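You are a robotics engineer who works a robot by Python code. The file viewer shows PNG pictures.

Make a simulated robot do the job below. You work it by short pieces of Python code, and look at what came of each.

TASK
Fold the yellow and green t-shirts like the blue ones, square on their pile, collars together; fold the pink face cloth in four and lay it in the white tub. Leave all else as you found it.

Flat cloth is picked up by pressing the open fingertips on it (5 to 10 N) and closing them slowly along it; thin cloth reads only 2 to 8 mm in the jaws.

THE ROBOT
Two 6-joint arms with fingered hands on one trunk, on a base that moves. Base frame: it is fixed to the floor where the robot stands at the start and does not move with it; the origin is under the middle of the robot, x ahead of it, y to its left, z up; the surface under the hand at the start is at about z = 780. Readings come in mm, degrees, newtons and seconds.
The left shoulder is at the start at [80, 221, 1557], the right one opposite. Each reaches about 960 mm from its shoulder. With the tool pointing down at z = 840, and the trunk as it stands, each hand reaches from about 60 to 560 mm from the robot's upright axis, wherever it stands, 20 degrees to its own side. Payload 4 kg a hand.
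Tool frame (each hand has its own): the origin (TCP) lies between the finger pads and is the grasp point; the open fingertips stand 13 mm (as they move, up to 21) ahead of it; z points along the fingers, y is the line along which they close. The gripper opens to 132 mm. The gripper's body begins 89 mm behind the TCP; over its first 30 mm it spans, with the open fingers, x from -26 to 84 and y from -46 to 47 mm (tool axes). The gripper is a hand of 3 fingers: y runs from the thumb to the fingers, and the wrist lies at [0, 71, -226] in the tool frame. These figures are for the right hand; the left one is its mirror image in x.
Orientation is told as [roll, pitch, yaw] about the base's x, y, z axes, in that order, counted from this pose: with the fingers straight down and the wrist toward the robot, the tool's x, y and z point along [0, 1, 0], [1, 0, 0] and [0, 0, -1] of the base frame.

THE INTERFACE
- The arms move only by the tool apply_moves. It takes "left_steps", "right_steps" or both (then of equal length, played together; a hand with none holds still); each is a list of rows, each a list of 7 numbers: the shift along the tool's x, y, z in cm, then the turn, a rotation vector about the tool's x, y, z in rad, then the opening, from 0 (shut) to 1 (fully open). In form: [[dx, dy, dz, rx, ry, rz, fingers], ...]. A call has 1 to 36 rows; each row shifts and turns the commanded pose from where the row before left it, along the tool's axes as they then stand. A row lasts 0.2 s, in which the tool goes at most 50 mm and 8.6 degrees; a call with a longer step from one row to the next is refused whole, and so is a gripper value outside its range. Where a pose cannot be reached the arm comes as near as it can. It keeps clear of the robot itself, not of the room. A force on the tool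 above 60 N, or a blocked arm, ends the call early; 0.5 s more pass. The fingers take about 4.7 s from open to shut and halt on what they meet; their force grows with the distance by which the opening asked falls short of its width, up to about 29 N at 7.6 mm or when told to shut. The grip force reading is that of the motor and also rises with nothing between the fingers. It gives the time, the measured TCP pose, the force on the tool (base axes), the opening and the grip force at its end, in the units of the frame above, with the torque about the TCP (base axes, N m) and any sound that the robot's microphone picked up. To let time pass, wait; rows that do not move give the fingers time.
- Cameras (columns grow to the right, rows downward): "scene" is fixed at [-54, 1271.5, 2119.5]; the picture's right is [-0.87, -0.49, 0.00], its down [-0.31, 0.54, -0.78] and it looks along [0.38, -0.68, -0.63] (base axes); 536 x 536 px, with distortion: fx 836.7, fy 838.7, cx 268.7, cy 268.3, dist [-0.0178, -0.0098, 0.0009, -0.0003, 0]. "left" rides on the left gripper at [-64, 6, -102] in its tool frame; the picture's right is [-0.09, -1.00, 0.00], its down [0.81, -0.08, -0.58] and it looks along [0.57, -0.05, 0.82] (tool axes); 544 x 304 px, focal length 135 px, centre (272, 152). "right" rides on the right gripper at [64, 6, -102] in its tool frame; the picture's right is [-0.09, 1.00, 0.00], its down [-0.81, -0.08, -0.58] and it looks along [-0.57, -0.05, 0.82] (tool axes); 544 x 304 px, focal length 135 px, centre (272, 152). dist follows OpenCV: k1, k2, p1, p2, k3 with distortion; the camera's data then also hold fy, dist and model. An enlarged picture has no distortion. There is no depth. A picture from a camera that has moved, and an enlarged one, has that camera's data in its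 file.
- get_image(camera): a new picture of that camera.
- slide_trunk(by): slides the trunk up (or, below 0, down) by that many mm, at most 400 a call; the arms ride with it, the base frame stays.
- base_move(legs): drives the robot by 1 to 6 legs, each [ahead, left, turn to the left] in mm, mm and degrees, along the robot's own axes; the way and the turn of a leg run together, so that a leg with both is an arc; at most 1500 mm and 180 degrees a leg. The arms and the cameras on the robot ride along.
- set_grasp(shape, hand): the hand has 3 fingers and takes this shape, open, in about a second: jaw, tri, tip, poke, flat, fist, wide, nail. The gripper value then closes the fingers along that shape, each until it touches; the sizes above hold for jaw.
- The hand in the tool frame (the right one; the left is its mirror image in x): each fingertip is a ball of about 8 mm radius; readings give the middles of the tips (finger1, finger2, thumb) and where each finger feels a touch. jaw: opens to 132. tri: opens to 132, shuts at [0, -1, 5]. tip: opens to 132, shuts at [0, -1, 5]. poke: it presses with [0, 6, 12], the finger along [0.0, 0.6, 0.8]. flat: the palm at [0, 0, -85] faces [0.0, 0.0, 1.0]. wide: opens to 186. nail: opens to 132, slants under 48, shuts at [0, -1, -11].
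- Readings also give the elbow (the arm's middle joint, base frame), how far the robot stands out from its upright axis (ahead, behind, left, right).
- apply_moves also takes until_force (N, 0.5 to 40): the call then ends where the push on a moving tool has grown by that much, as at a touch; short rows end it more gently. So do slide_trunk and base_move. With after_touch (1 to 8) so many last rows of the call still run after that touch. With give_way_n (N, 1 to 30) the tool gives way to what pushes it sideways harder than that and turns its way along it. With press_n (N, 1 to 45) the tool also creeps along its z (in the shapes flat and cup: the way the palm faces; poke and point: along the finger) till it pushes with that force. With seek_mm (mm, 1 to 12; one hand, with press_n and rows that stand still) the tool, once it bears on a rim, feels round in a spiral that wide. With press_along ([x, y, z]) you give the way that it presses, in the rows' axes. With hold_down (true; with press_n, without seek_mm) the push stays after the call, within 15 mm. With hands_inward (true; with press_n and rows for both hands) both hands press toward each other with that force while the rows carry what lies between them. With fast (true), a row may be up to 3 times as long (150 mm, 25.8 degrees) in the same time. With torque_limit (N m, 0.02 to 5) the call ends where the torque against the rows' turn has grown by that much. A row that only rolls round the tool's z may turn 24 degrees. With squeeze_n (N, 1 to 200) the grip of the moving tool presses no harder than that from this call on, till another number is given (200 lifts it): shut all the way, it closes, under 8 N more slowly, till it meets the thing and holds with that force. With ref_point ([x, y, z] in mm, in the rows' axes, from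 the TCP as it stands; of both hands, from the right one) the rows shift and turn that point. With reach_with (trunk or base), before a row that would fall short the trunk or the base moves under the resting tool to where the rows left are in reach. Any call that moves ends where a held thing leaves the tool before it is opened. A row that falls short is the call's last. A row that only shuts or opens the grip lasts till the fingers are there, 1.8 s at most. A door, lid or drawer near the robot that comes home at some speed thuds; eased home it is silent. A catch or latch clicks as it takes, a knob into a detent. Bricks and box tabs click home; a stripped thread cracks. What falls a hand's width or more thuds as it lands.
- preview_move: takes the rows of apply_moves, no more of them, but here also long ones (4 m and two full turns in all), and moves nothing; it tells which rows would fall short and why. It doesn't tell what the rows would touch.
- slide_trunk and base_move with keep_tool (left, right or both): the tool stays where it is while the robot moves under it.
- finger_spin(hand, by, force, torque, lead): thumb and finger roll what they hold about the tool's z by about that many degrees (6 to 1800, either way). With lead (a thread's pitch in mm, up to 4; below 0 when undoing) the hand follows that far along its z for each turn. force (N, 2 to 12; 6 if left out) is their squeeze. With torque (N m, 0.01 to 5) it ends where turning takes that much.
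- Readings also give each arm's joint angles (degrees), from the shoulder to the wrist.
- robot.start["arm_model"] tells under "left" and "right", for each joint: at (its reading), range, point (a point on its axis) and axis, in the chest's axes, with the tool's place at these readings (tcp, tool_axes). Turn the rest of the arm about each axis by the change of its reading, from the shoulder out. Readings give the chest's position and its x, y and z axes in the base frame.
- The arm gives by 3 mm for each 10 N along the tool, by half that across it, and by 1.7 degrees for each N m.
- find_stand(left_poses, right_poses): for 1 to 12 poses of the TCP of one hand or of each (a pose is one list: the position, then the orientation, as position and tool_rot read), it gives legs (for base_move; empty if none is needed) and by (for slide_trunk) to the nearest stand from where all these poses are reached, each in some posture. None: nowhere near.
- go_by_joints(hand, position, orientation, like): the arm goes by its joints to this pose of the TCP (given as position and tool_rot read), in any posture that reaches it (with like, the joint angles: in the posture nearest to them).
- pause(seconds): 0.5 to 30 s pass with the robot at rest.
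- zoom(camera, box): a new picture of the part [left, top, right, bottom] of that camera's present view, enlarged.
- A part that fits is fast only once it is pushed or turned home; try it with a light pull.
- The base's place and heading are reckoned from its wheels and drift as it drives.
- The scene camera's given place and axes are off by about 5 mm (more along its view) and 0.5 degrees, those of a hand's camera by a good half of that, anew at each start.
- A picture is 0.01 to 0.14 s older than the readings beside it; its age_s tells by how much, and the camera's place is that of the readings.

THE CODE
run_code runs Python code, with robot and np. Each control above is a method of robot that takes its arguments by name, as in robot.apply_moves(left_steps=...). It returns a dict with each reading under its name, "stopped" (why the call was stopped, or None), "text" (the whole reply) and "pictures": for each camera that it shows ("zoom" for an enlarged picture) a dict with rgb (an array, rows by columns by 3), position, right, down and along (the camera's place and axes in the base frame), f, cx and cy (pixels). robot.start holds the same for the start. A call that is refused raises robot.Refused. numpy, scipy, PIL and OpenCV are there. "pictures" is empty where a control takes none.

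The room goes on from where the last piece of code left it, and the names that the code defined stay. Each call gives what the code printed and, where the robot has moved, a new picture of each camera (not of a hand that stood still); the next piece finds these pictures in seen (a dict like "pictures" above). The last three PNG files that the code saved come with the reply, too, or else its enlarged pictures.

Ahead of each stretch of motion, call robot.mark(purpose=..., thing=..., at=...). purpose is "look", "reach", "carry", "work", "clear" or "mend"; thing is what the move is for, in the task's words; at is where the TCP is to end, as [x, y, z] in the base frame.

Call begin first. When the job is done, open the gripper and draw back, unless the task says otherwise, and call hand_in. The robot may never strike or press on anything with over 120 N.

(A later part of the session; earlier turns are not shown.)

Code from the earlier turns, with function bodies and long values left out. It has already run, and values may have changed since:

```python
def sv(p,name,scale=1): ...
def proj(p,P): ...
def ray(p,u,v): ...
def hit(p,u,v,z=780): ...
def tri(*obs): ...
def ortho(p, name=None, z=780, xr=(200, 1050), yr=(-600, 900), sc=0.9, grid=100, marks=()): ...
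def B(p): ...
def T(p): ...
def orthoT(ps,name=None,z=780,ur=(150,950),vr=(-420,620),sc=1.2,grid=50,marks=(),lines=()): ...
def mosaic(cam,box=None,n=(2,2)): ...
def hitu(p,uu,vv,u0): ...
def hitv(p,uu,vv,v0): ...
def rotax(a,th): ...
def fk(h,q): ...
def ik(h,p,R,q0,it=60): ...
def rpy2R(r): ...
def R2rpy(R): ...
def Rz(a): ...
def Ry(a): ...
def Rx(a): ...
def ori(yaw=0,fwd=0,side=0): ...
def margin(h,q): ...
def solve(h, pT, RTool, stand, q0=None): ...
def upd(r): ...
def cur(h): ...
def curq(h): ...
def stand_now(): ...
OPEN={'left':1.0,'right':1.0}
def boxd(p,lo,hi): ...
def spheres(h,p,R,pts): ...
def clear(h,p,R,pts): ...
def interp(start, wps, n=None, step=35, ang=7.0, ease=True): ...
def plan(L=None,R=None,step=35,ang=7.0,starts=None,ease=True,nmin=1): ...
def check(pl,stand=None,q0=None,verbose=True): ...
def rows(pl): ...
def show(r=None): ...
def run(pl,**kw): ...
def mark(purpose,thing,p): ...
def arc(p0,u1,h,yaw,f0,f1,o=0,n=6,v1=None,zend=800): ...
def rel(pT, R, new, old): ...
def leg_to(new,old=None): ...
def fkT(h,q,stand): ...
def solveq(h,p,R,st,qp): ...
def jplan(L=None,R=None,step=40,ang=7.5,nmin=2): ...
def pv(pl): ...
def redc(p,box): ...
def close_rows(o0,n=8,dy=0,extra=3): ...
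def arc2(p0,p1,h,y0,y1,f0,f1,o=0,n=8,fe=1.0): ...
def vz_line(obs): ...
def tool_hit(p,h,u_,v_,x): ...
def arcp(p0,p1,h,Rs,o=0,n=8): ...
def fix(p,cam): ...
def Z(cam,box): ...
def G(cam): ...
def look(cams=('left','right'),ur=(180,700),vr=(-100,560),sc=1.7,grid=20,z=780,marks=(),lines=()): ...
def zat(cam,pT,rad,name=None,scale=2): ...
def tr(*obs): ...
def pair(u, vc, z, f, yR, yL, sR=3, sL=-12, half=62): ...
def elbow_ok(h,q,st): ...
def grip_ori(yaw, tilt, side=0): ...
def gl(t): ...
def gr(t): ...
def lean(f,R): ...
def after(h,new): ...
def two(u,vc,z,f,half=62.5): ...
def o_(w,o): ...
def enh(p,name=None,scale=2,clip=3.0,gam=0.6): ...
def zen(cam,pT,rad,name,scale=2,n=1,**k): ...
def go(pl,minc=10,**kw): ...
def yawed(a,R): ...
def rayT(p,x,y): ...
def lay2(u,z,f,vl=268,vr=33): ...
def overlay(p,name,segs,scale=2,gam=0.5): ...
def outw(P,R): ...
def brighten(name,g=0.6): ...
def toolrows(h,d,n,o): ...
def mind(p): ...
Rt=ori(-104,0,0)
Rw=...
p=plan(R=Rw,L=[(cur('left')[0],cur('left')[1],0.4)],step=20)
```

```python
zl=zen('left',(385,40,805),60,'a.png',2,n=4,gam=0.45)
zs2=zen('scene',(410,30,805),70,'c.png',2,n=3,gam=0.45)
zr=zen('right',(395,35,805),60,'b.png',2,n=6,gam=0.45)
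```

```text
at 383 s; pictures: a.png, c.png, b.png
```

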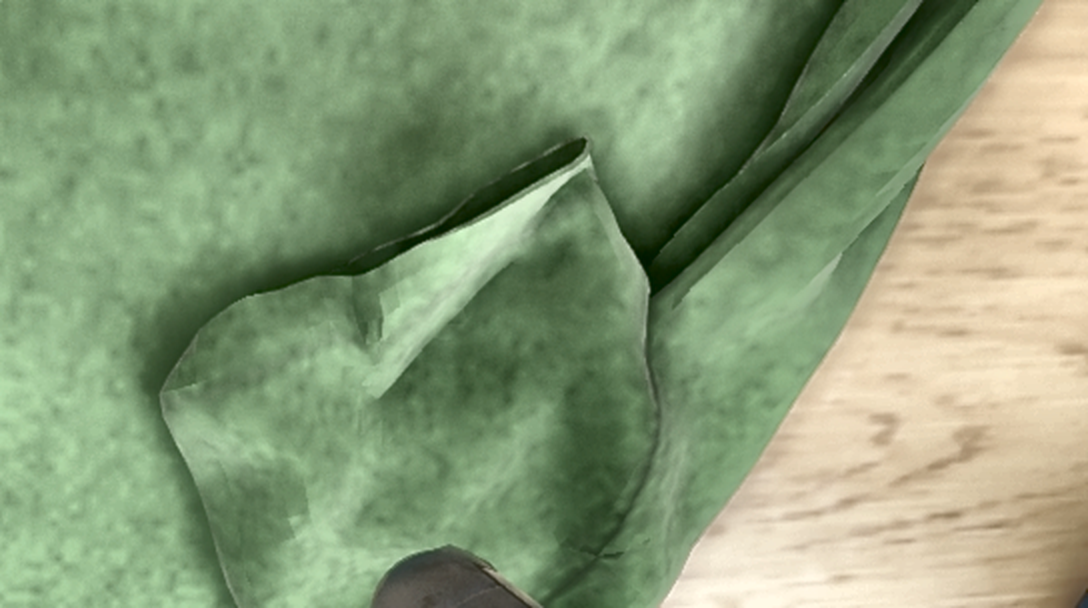

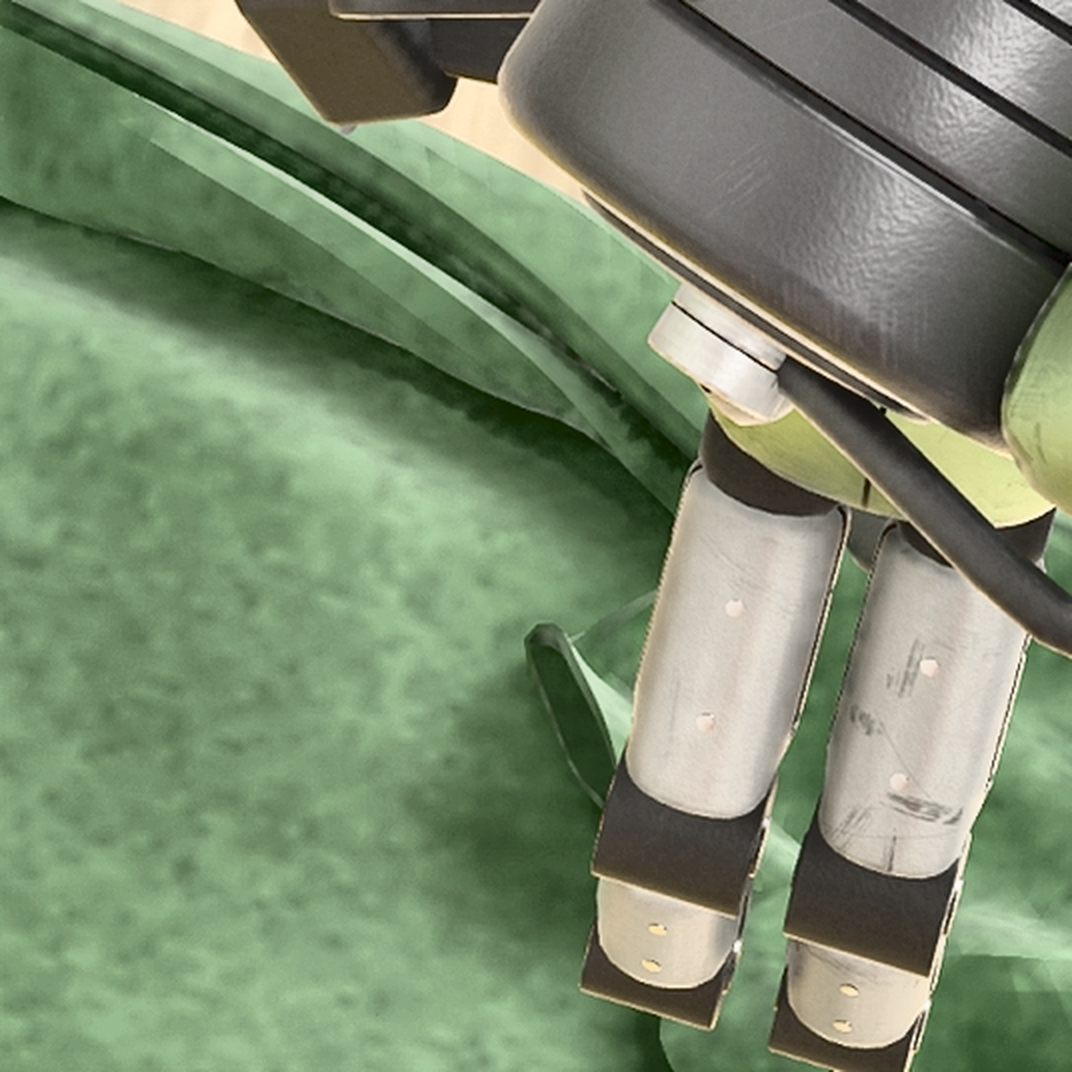

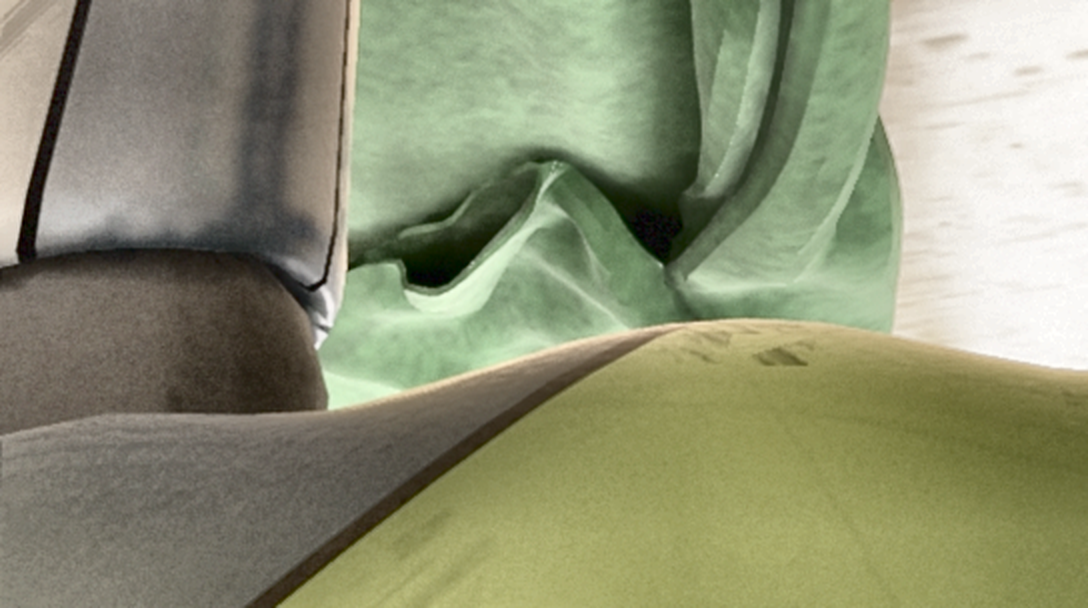

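```python
show()
```

```text
left [364.3 126.5 889.1] z [ 0.07 -0.11 -0.99] y [ 0.11  0.99 -0.1 ] F [0.6, 0.2, 0.8] gap 51.9 gf 0.1 q [-28. -17. 114.  41. -76. 107.]
right [582.5 -80.6 791.8] z [ 0. -0. -1.] y [-0.24 -0.97  0.  ] F [0.4, -2.7, 6.4] gap 9.9 gf 28.7 q [  7.  13.  67.  41. -77.  89.]
stand [3.3900e+01 1.2380e+02 1.0000e-01 1.4745e+03] t 382.9 stopped None
at 383 s; pictures: none, as the robot has not moved
```

```python
o=look(('left','right','scene'),ur=(180,700),vr=(-160,360),sc=1.7)
```

```text
at 383 s; pictures: a.png, b.png, c.png
```

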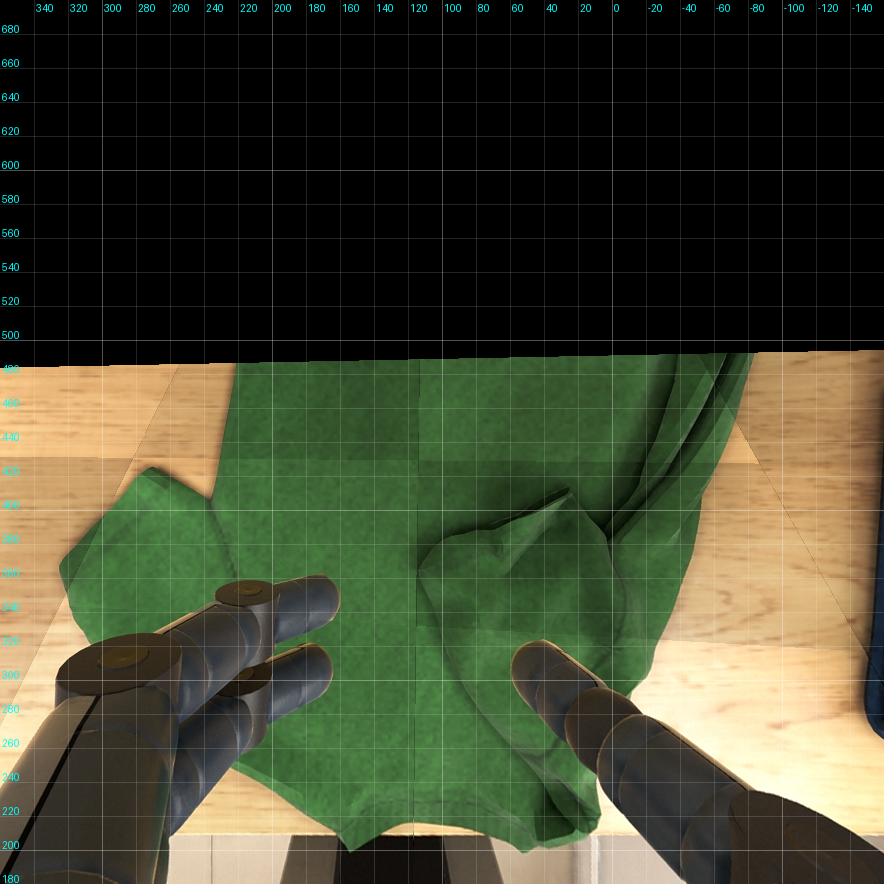

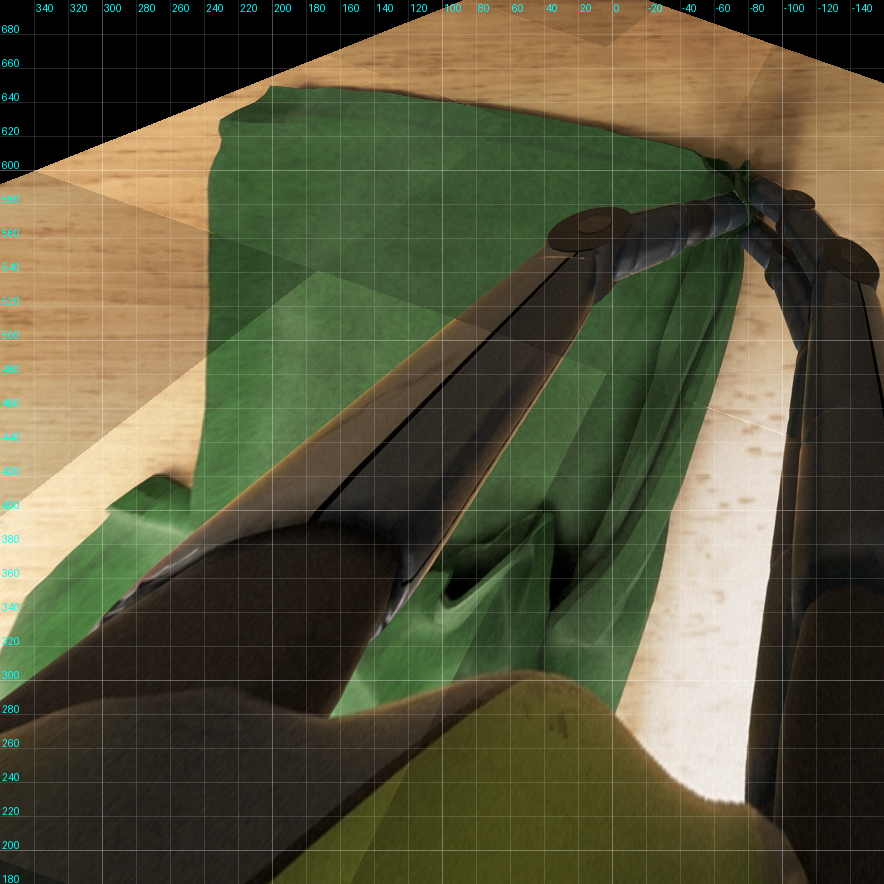

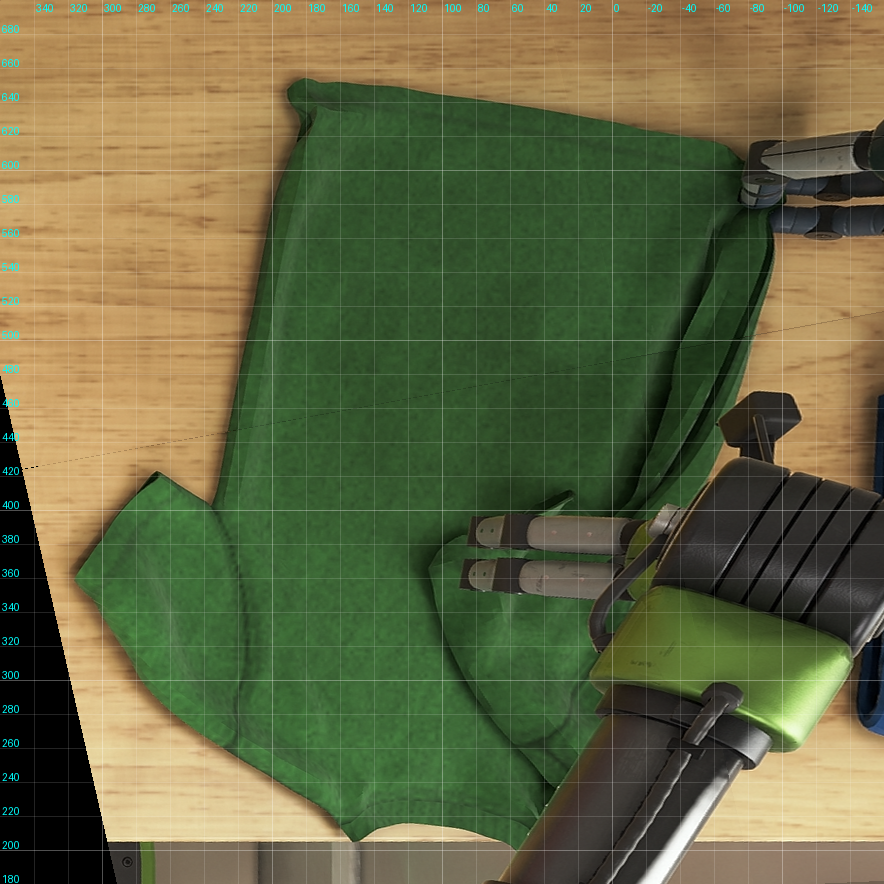

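```python
Rw=cur('right')
pl=plan(L=[((362,60,845),ori(82,2,-3),0.36),((362,38,803),ori(82,0,0),0.34)],R=[(Rw[0],Rw[1],0)]*2)
check(pl);print(mind(pl).min())
pl.pop('right')
mark('work','green t-shirt',(368,84,803))
r=go(pl);show()
```

```text
left {'n': 5, 'err': np.float64(0.0), 'margin': 34, 'jump': 7, 'clear': (55, 'table', 5), 'q': array([-43.,  -4.,  88.,  36., -64., 114.])}
right {'n': 5, 'err': np.float64(0.0), 'margin': 38, 'jump': 0, 'clear': (44, 'table', 5), 'q': array([  7.,  13.,  66.,  41., -77.,  89.])}
arm-arm 124
120.0
left {'n': 5, 'err': np.float64(0.0), 'margin': 34, 'jump': 7, 'clear': (55, 'table', 5), 'q': array([-43.,  -4.,  88.,  36., -64., 114.])}
['every row is in reach']
left [361.8  37.3 803.5] z [ 0. -0. -1.] y [ 0.14  0.99 -0.  ] F [0.3, -0.1, 1.1] gap 45.9 gf 0.2 q [-43.  -4.  89.  36. -64. 115.]
right [582.5 -80.6 791.8] z [ 0. -0. -1.] y [-0.24 -0.97  0.  ] F [0.4, -2.7, 6.7] gap 9.6 gf 29.0 q [  7.  13.  67.  41. -77.  89.]
stand [3.3900e+01 1.2380e+02 1.0000e-01 1.4745e+03] t 384.5 stopped None
at 385 s; pictures: scene, left
```

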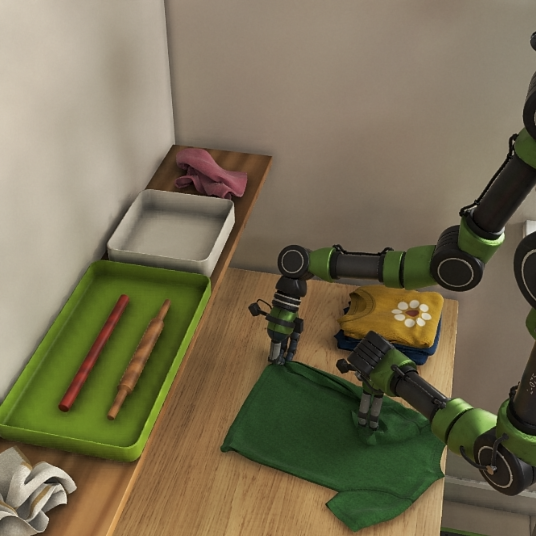

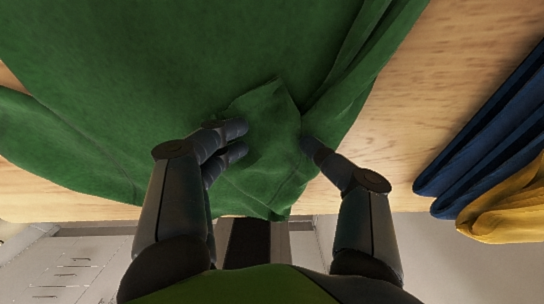

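```python
pl=plan(L=[((368,83,802.5),ori(82,0,0),0.34)],step=12)
r=go(pl);show()
o=look(('left','right','scene'),ur=(180,700),vr=(-160,360),sc=1.7)
```

```text
left {'n': 5, 'err': np.float64(0.1), 'margin': 47, 'jump': 2, 'clear': (54, 'table', 5), 'q': array([-36.,  -7.,  92.,  38., -68., 109.])}
['every row is in reach']
left [368.2  82.6 802.4] z [ 0.  0. -1.] y [0.14 0.99 0.  ] F [1.0, -1.1, 0.9] gap 46.2 gf 0.1 q [-36.  -8.  92.  37. -68. 109.]
right [582.5 -80.6 791.8] z [ 0. -0. -1.] y [-0.24 -0.97  0.  ] F [0.1, -2.6, 7.0] gap 9.6 gf 29.3 q [  7.  13.  67.  41. -77.  89.]
stand [3.3900e+01 1.2380e+02 1.0000e-01 1.4745e+03] t 386.2 stopped None
at 386 s; pictures: scene, left, a.png, b.png, c.png
```

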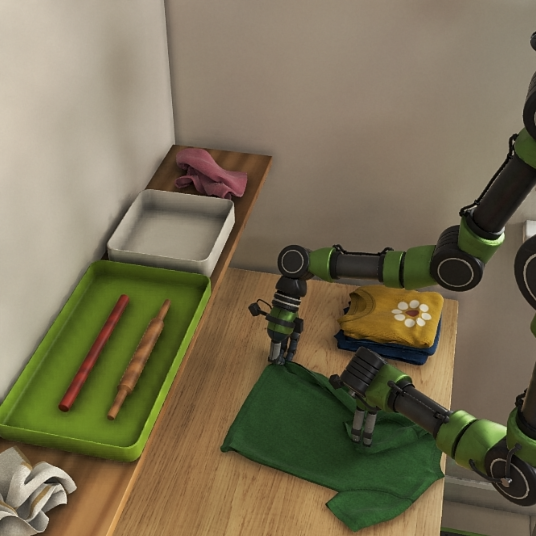

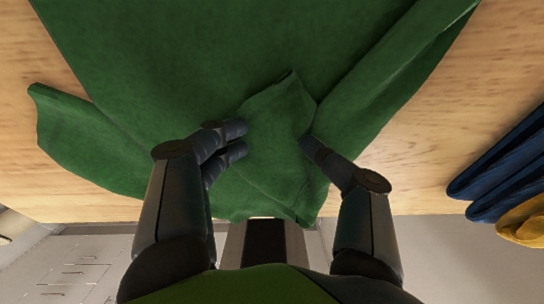

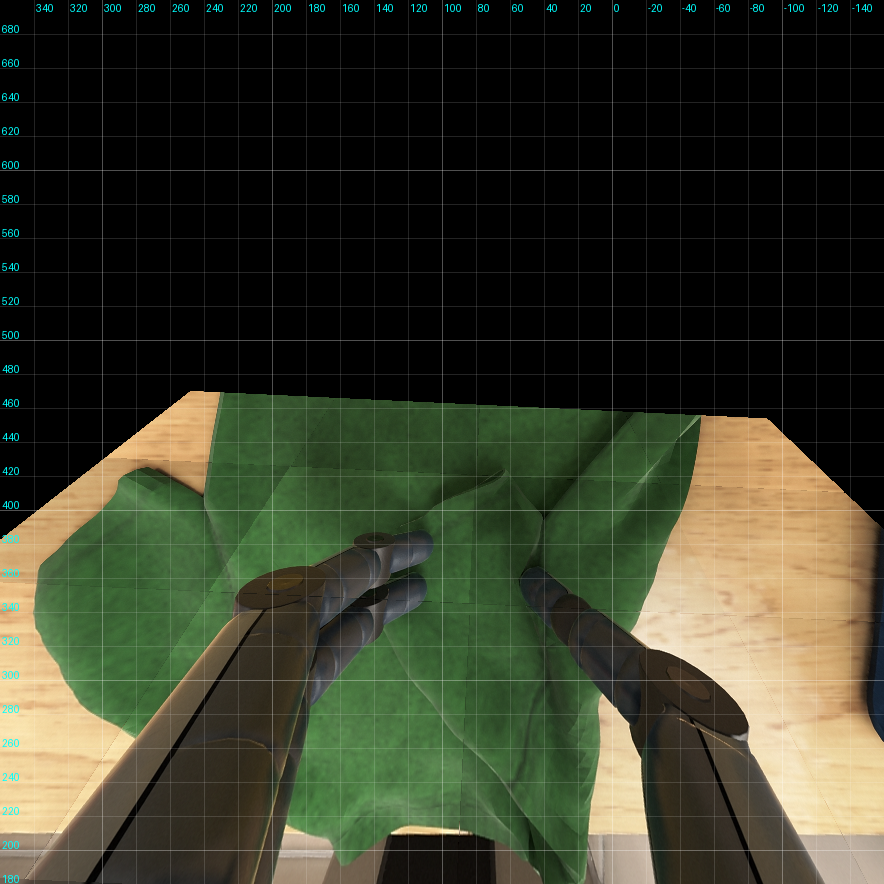

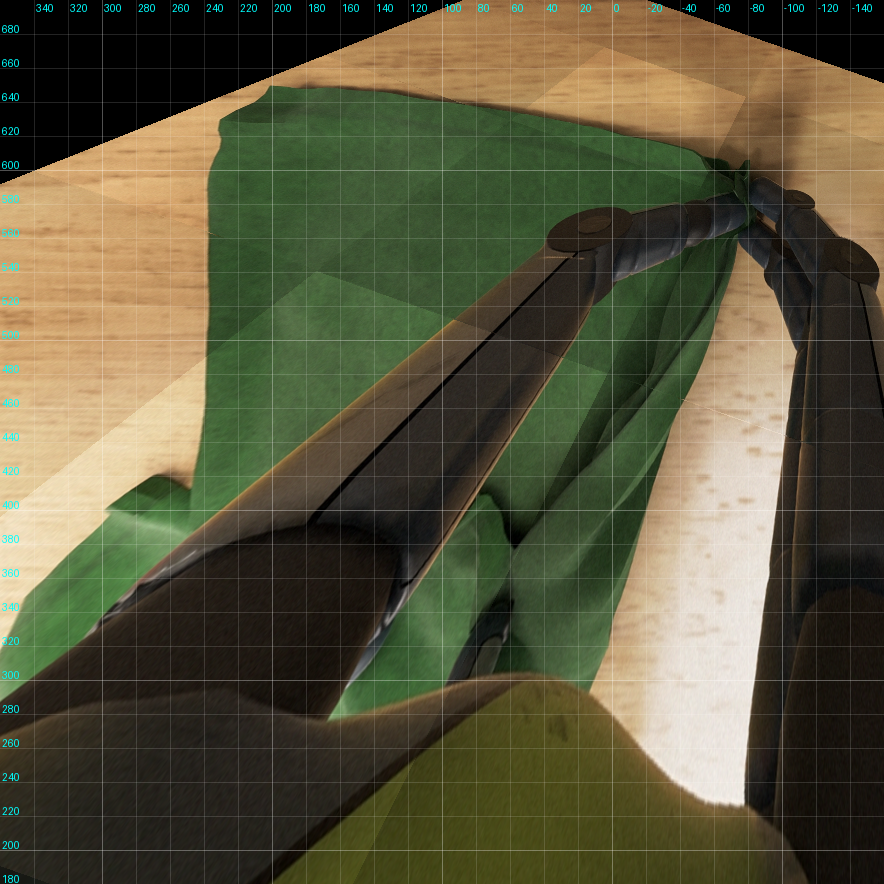

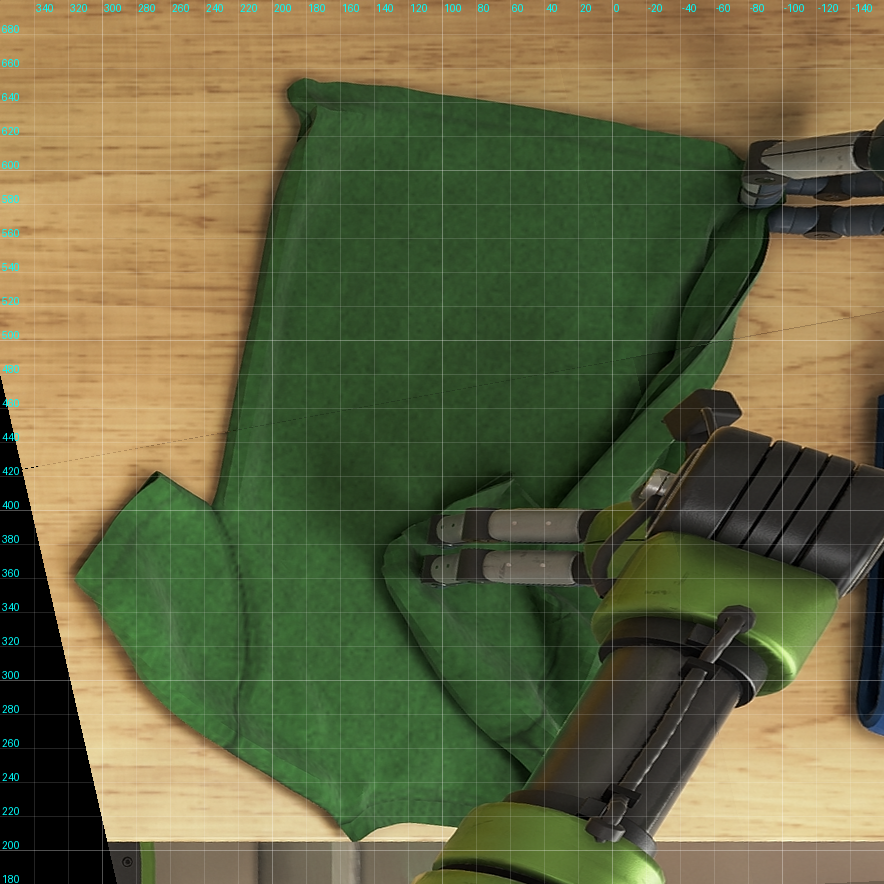

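```python
Lw=[((370,96,803),ori(82,0,0),0.34),((374,122,835),ori(82,0,0),0.34),((382,200,885),ori(80,0,0),0.36),((385,265,895),ori(75,0,0),0.38)]
Rw=[((581,-76,818),ori(-102,0,-5),0),((585,-52,848),ori(-98,0,-22),0),((590,-18,845),ori(-95,3,-40),0),((594,6,820),ori(-92,6,-52),0)]
pl=plan(L=Lw,R=Rw,step=25)
check(pl);print(mind(pl))
print(np.round(pl['left'][0]));print(np.round(pl['right'][0]))
```

```text
left {'n': 11, 'err': np.float64(0.1), 'margin': 10, 'jump': 5, 'clear': (54, 'table', 0), 'q': array([  -2.,  -14.,  113.,   41., -105.,   86.])}
right {'n': 11, 'err': np.float64(0.0), 'margin': 32, 'jump': 9, 'clear': (35, 'shelf', 4), 'q': array([-27.,  26.,  46., -14., -73., 119.])}
arm-arm 85
[146. 145. 142. 132. 123. 120. 123. 130. 138. 148. 162. 170.]
[[368.  83. 802.]
 [369.  89. 803.]
 [371. 101. 805.]
 [372. 110. 818.]
 [374. 121. 834.]
 [376. 137. 848.]
 [378. 157. 864.]
 [380. 180. 878.]
 [382. 204. 886.]
 [384. 227. 891.]
 [385. 252. 895.]
 [385. 265. 895.]]
[[583. -81. 792.]
 [582. -79. 805.]
 [581. -73. 825.]
 [583. -63. 840.]
 [585. -53. 848.]
 [586. -44. 848.]
 [588. -35. 847.]
 [589. -26. 846.]
 [590. -17. 845.]
 [592.  -8. 838.]
 [593.   1. 826.]
 [594.   6. 820.]]
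at 386 s; pictures: none, as the robot has not moved
```

```python
show()
Lw=[((370,96,803),ori(82,0,0),0.34),((374,122,835),ori(82,0,0),0.34),((382,195,880),ori(80,0,2),0.36),((385,245,890),ori(78,0,4),0.38)]
Rw=[((581,-76,818),ori(-102,0,-5),0),((585,-52,848),ori(-98,0,-22),0),((590,-18,845),ori(-95,3,-40),0),((594,6,820),ori(-92,6,-52),0)]
pl=plan(L=Lw,R=Rw,step=25)
mark('work','green t-shirt',(594,6,820))
r=go(pl);show()
o=look(('left','right','scene'),ur=(180,700),vr=(-160,360),sc=1.7)
```

```text
left [368.2  82.6 802.4] z [ 0.  0. -1.] y [0.14 0.99 0.  ] F [1.0, -1.1, 0.9] gap 46.2 gf 0.1 q [-36.  -8.  92.  37. -68. 109.]
right [582.5 -80.6 791.8] z [ 0. -0. -1.] y [-0.24 -0.97  0.  ] F [0.1, -2.6, 7.0] gap 9.6 gf 29.3 q [  7.  13.  67.  41. -77.  89.]
stand [3.3900e+01 1.2380e+02 1.0000e-01 1.4745e+03] t 386.2 stopped None
left {'n': 11, 'err': np.float64(0.1), 'margin': 15, 'jump': 4, 'clear': (54, 'table', 0), 'q': array([  -9.,  -14.,  113.,   37., -100.,   94.])}
right {'n': 11, 'err': np.float64(0.0), 'margin': 32, 'jump': 10, 'clear': (35, 'shelf', 5), 'q': array([-27.,  26.,  46., -14., -73., 119.])}
arm-arm 69
['every row is in reach']
left [385.7 245.9 889.1] z [-0.    0.06 -1.  ] y [0.21 0.98 0.06] F [0.4, -0.6, 0.6] gap 49.5 gf 0.1 q [  -9.  -14.  114.   37. -100.   94.]
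right [593.9   6.1 817.7] z [ 0.1  -0.78 -0.61] y [-0.03 -0.62  0.78] F [0.1, -2.0, 0.0] gap 9.0 gf 29.4 q [-27.  25.  48. -14. -73. 119.]
stand [3.3900e+01 1.2380e+02 1.0000e-01 1.4745e+03] t 389.8 stopped None
at 390 s; pictures: scene, right, left, a.png, b.png, c.png
```

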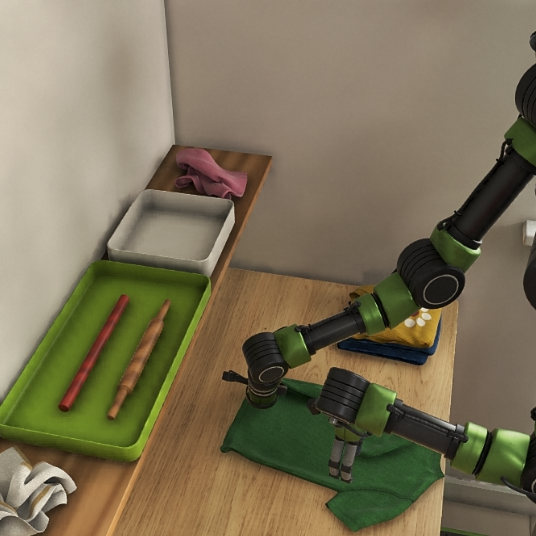

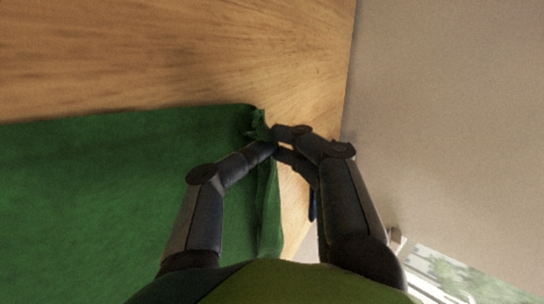

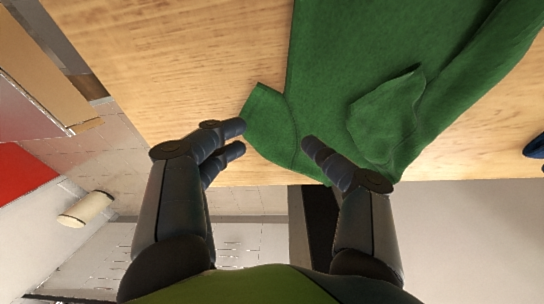

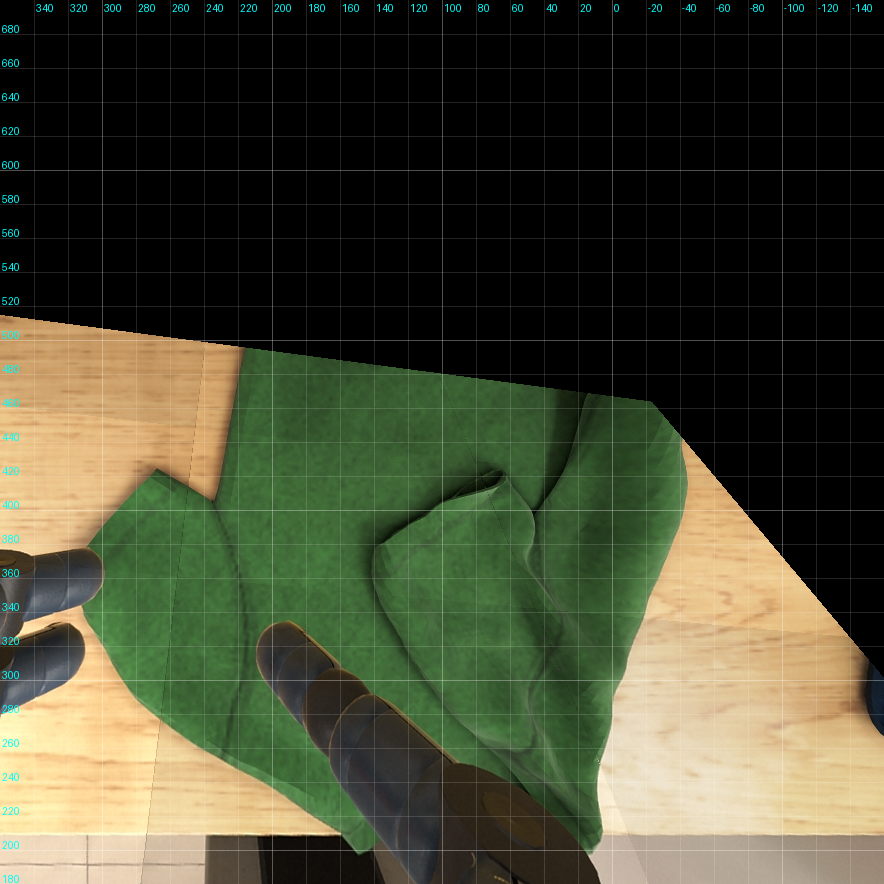

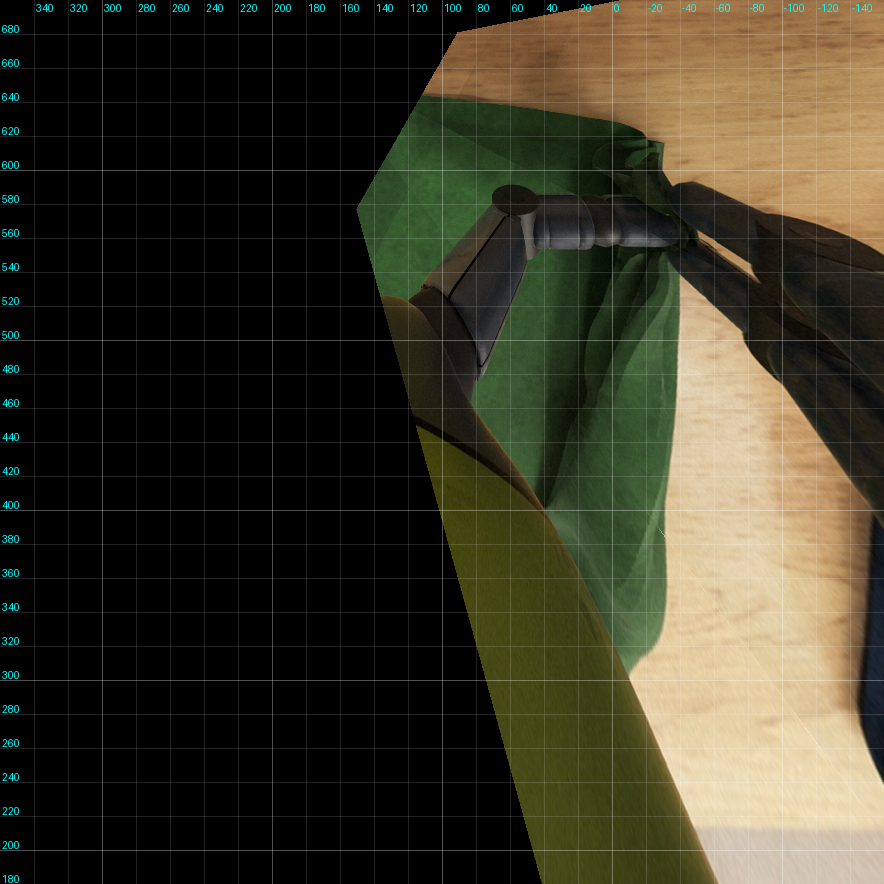

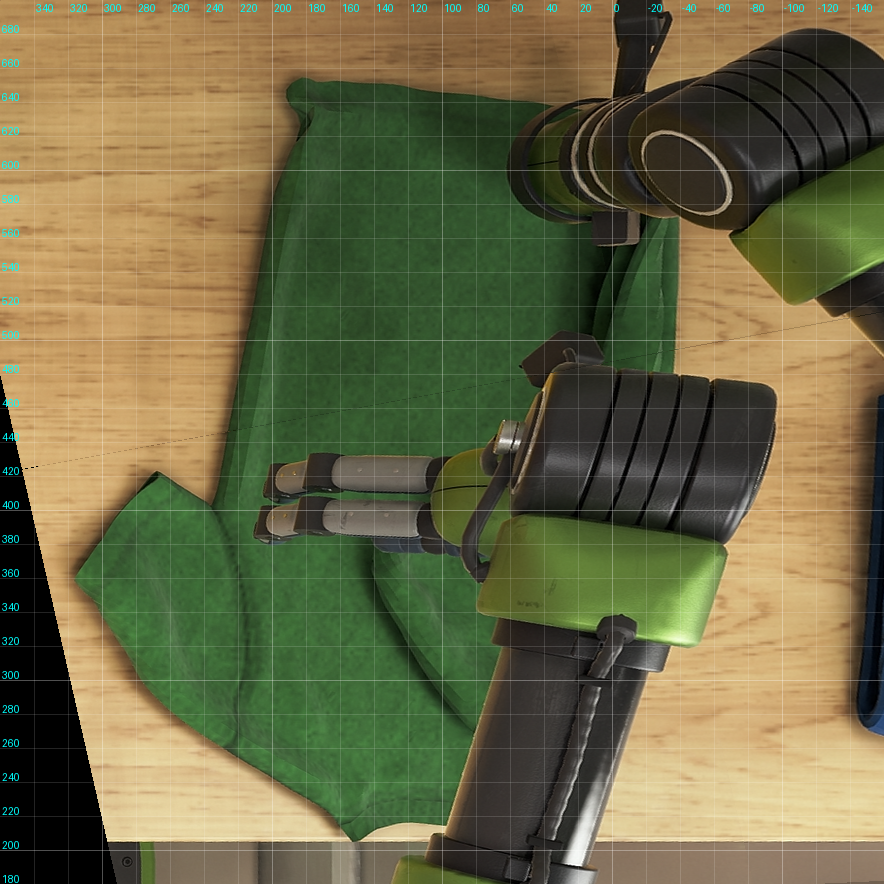

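```python
show()
z1=zen('right',(590,-5,795),70,'a.png',2,n=2)
z2=zen('scene',(540,0,790),110,'b.png',2,n=2)
```

```text
left [385.7 245.9 889.1] z [-0.    0.06 -1.  ] y [0.21 0.98 0.06] F [0.4, -0.6, 0.6] gap 49.5 gf 0.1 q [  -9.  -14.  114.   37. -100.   94.]
right [593.9   6.1 817.7] z [ 0.1  -0.78 -0.61] y [-0.03 -0.62  0.78] F [0.1, -2.0, 0.0] gap 9.0 gf 29.4 q [-27.  25.  48. -14. -73. 119.]
stand [3.3900e+01 1.2380e+02 1.0000e-01 1.4745e+03] t 389.8 stopped None
at 390 s; pictures: a.png, b.png
```

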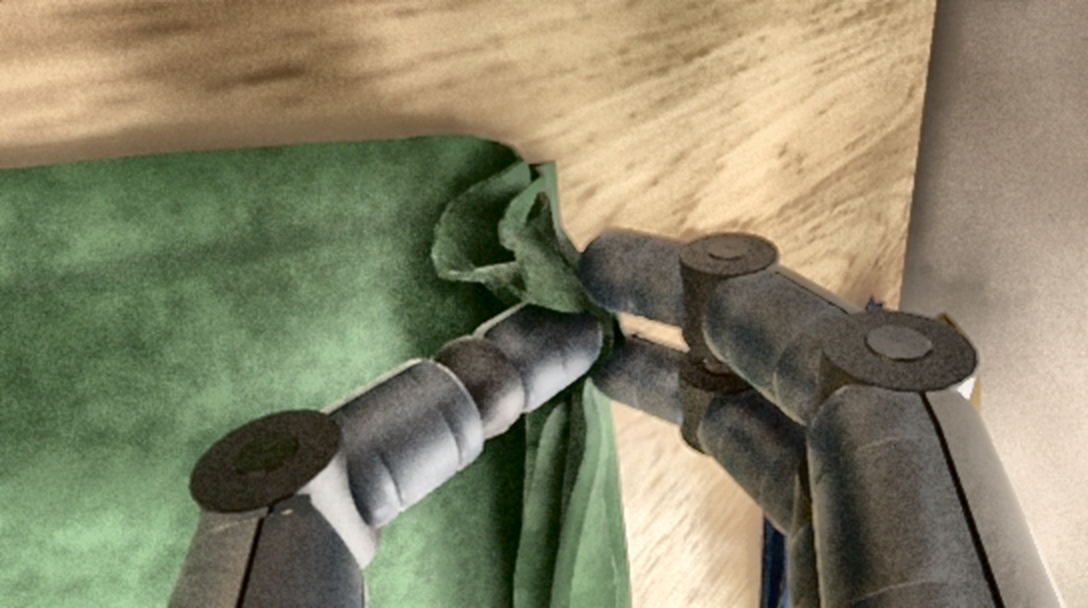

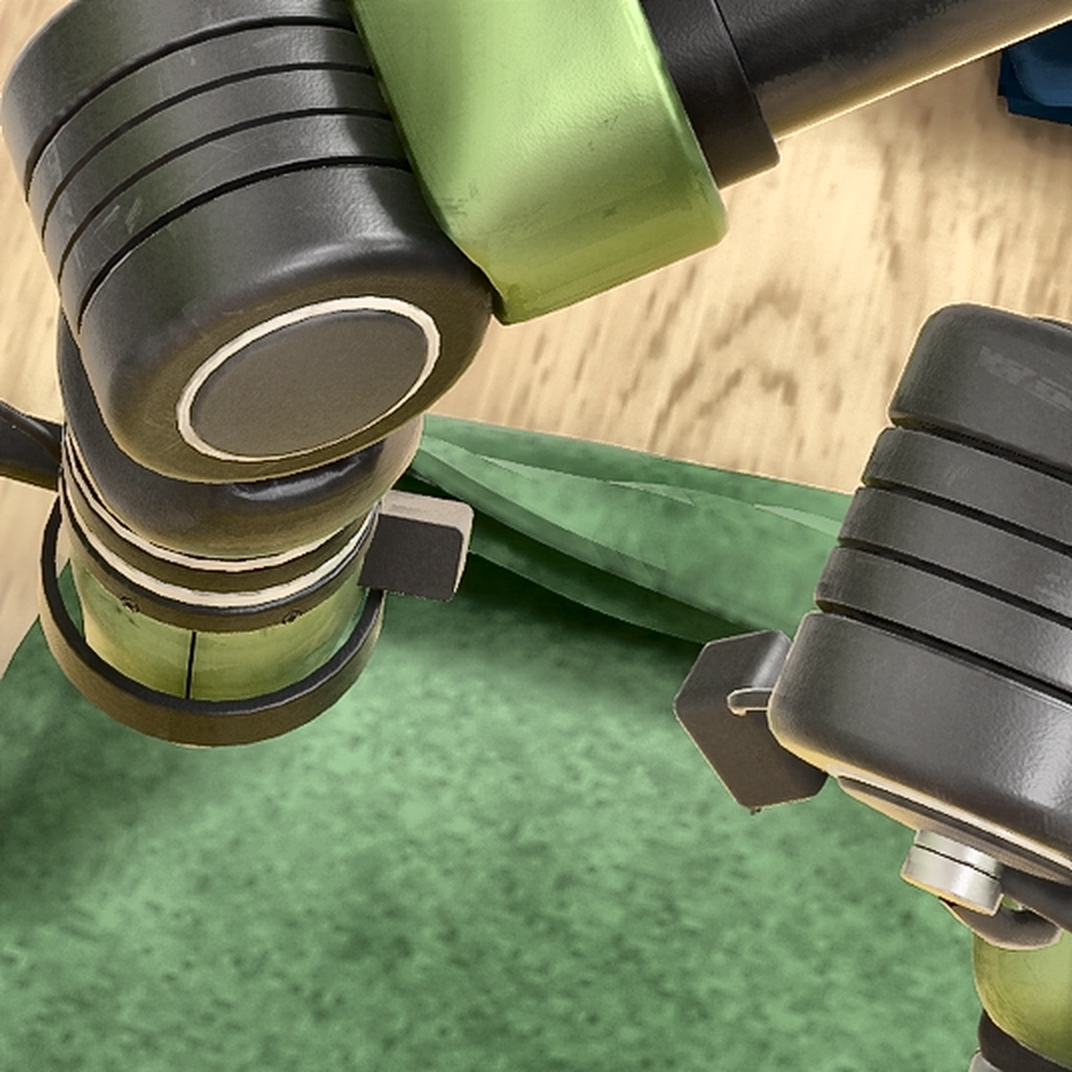

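```python
Lc=cur('left')
Rw=[((592,-8,812),ori(-94,5,-48),0),((590,-20,806),ori(-96,4,-42),0)]
pl=plan(R=Rw,step=12)
r=go(pl);show()
z1=zen('right',(590,-25,795),70,'a.png',2,n=2)
o=G('right');orthoT([o]+mosaic('right',[150,40,400,280],(2,2)),'b.png',z=785,ur=(380,680),vr=(-120,180),sc=2.6,grid=20)
```

```text
right {'n': 4, 'err': np.float64(0.2), 'margin': 43, 'jump': 4, 'clear': (42, 'table', 4), 'q': array([-21.,  20.,  57.,  -4., -71., 114.])}
['every row is in reach']
left [385.6 245.6 889.1] z [-0.    0.06 -1.  ] y [0.21 0.98 0.06] F [0.5, -0.4, 0.5] gap 49.5 gf 0.2 q [  -9.  -14.  114.   37. -100.   94.]
right [589.2 -20.3 806.1] z [ 0.07 -0.67 -0.74] y [-0.1  -0.74  0.66] F [-0.6, -0.5, 1.3] gap 9.0 gf 29.0 q [-21.  19.  59.  -5. -72. 114.]
stand [3.3900e+01 1.2380e+02 1.0000e-01 1.4745e+03] t 391.1 stopped None
at 391 s; pictures: scene, right, a.png, b.png
```

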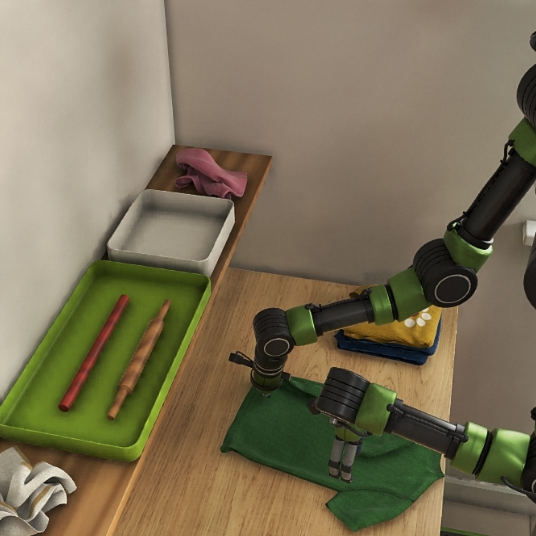

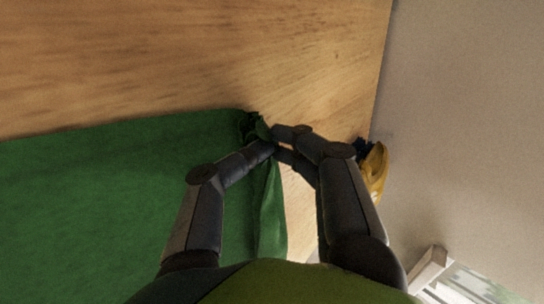

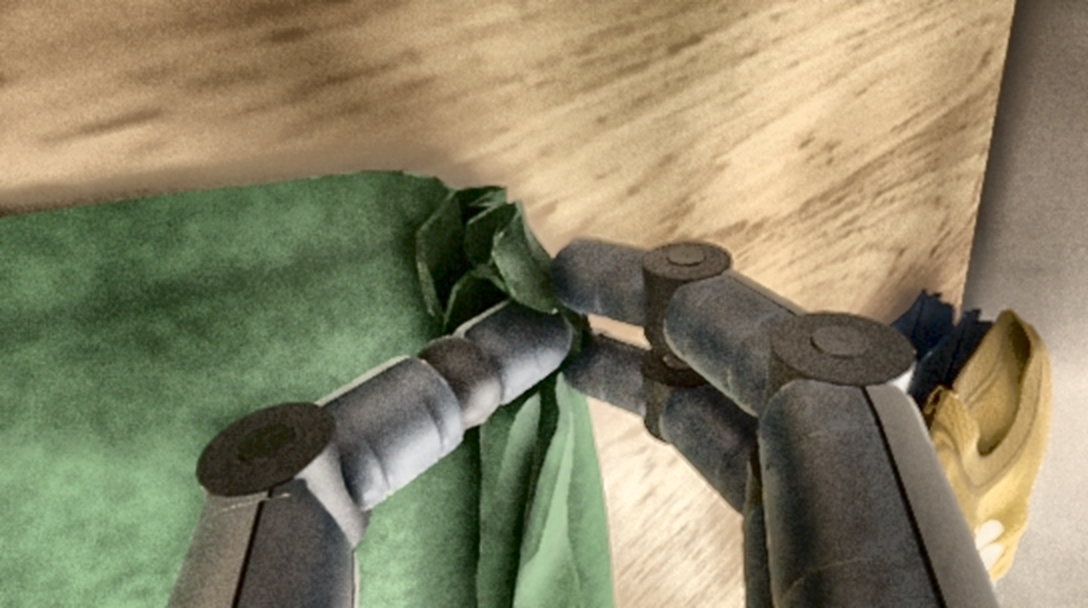

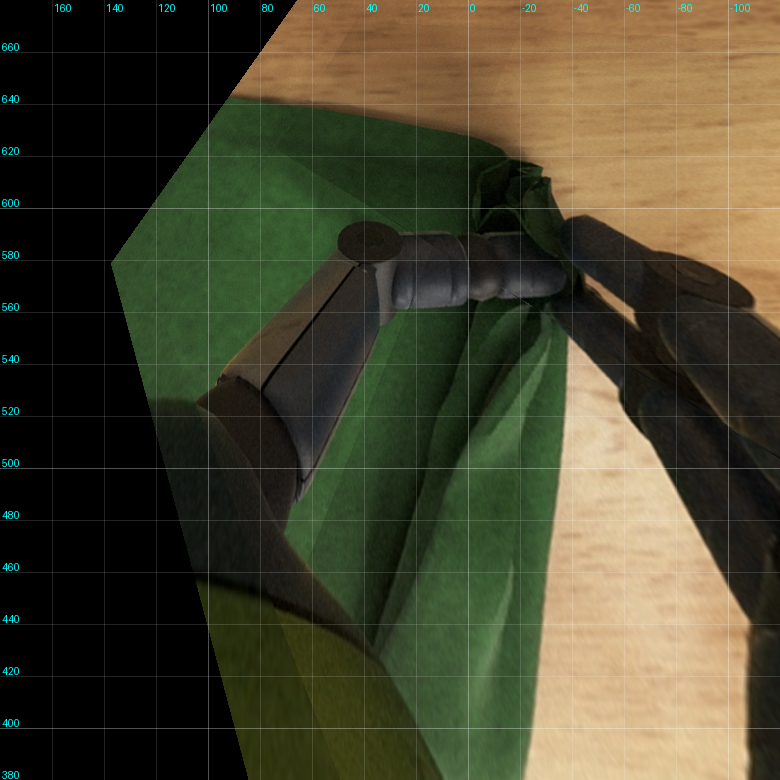

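```python
P,R=cur('right')
p1=P+R[:,1]*7+np.array([0,0,2])
pl=plan(R=[(p1,R,0.24)],nmin=4)
mark('clear','green t-shirt',(585,10,880))
r=go(pl)
P,R=cur('right')
pl=plan(R=[(P-R[:,2]*22+np.array([0,0,6]),R,0.26),((580,25,862),ori(-96,6,-25),0.3)],step=25)
r=go(pl);show()
z1=zen('right',(580,-15,790),80,'a.png',2,n=2)
o=G('right');orthoT([o]+mosaic('right',[130,40,400,280],(2,2)),'b.png',z=788,ur=(380,680),vr=(-120,180),sc=2.6,grid=20)
```

```text
right {'n': 4, 'err': np.float64(0.1), 'margin': 42, 'jump': 1, 'clear': (43, 'table', 0), 'q': array([-21.,  19.,  60.,  -4., -73., 114.])}
['every row is in reach']
right {'n': 5, 'err': np.float64(0.1), 'margin': 35, 'jump': 7, 'clear': (49, 'table', 0), 'q': array([-19.,  12.,  80.,  12., -80., 110.])}
['every row is in reach']
left [385.8 245.7 889.1] z [-0.    0.06 -1.  ] y [0.21 0.98 0.06] F [0.3, -0.3, 0.7] gap 49.5 gf 0.0 q [  -9.  -14.  114.   37. -100.   94.]
right [579.4  25.2 861.7] z [ 0.11 -0.42 -0.9 ] y [-0.1  -0.91  0.41] F [0.5, -0.8, -0.1] gap 37.5 gf 0.0 q [-19.  12.  81.  12. -80. 110.]
stand [3.3900e+01 1.2380e+02 1.0000e-01 1.4745e+03] t 394.1 stopped None
at 394 s; pictures: scene, right, a.png, b.png
```

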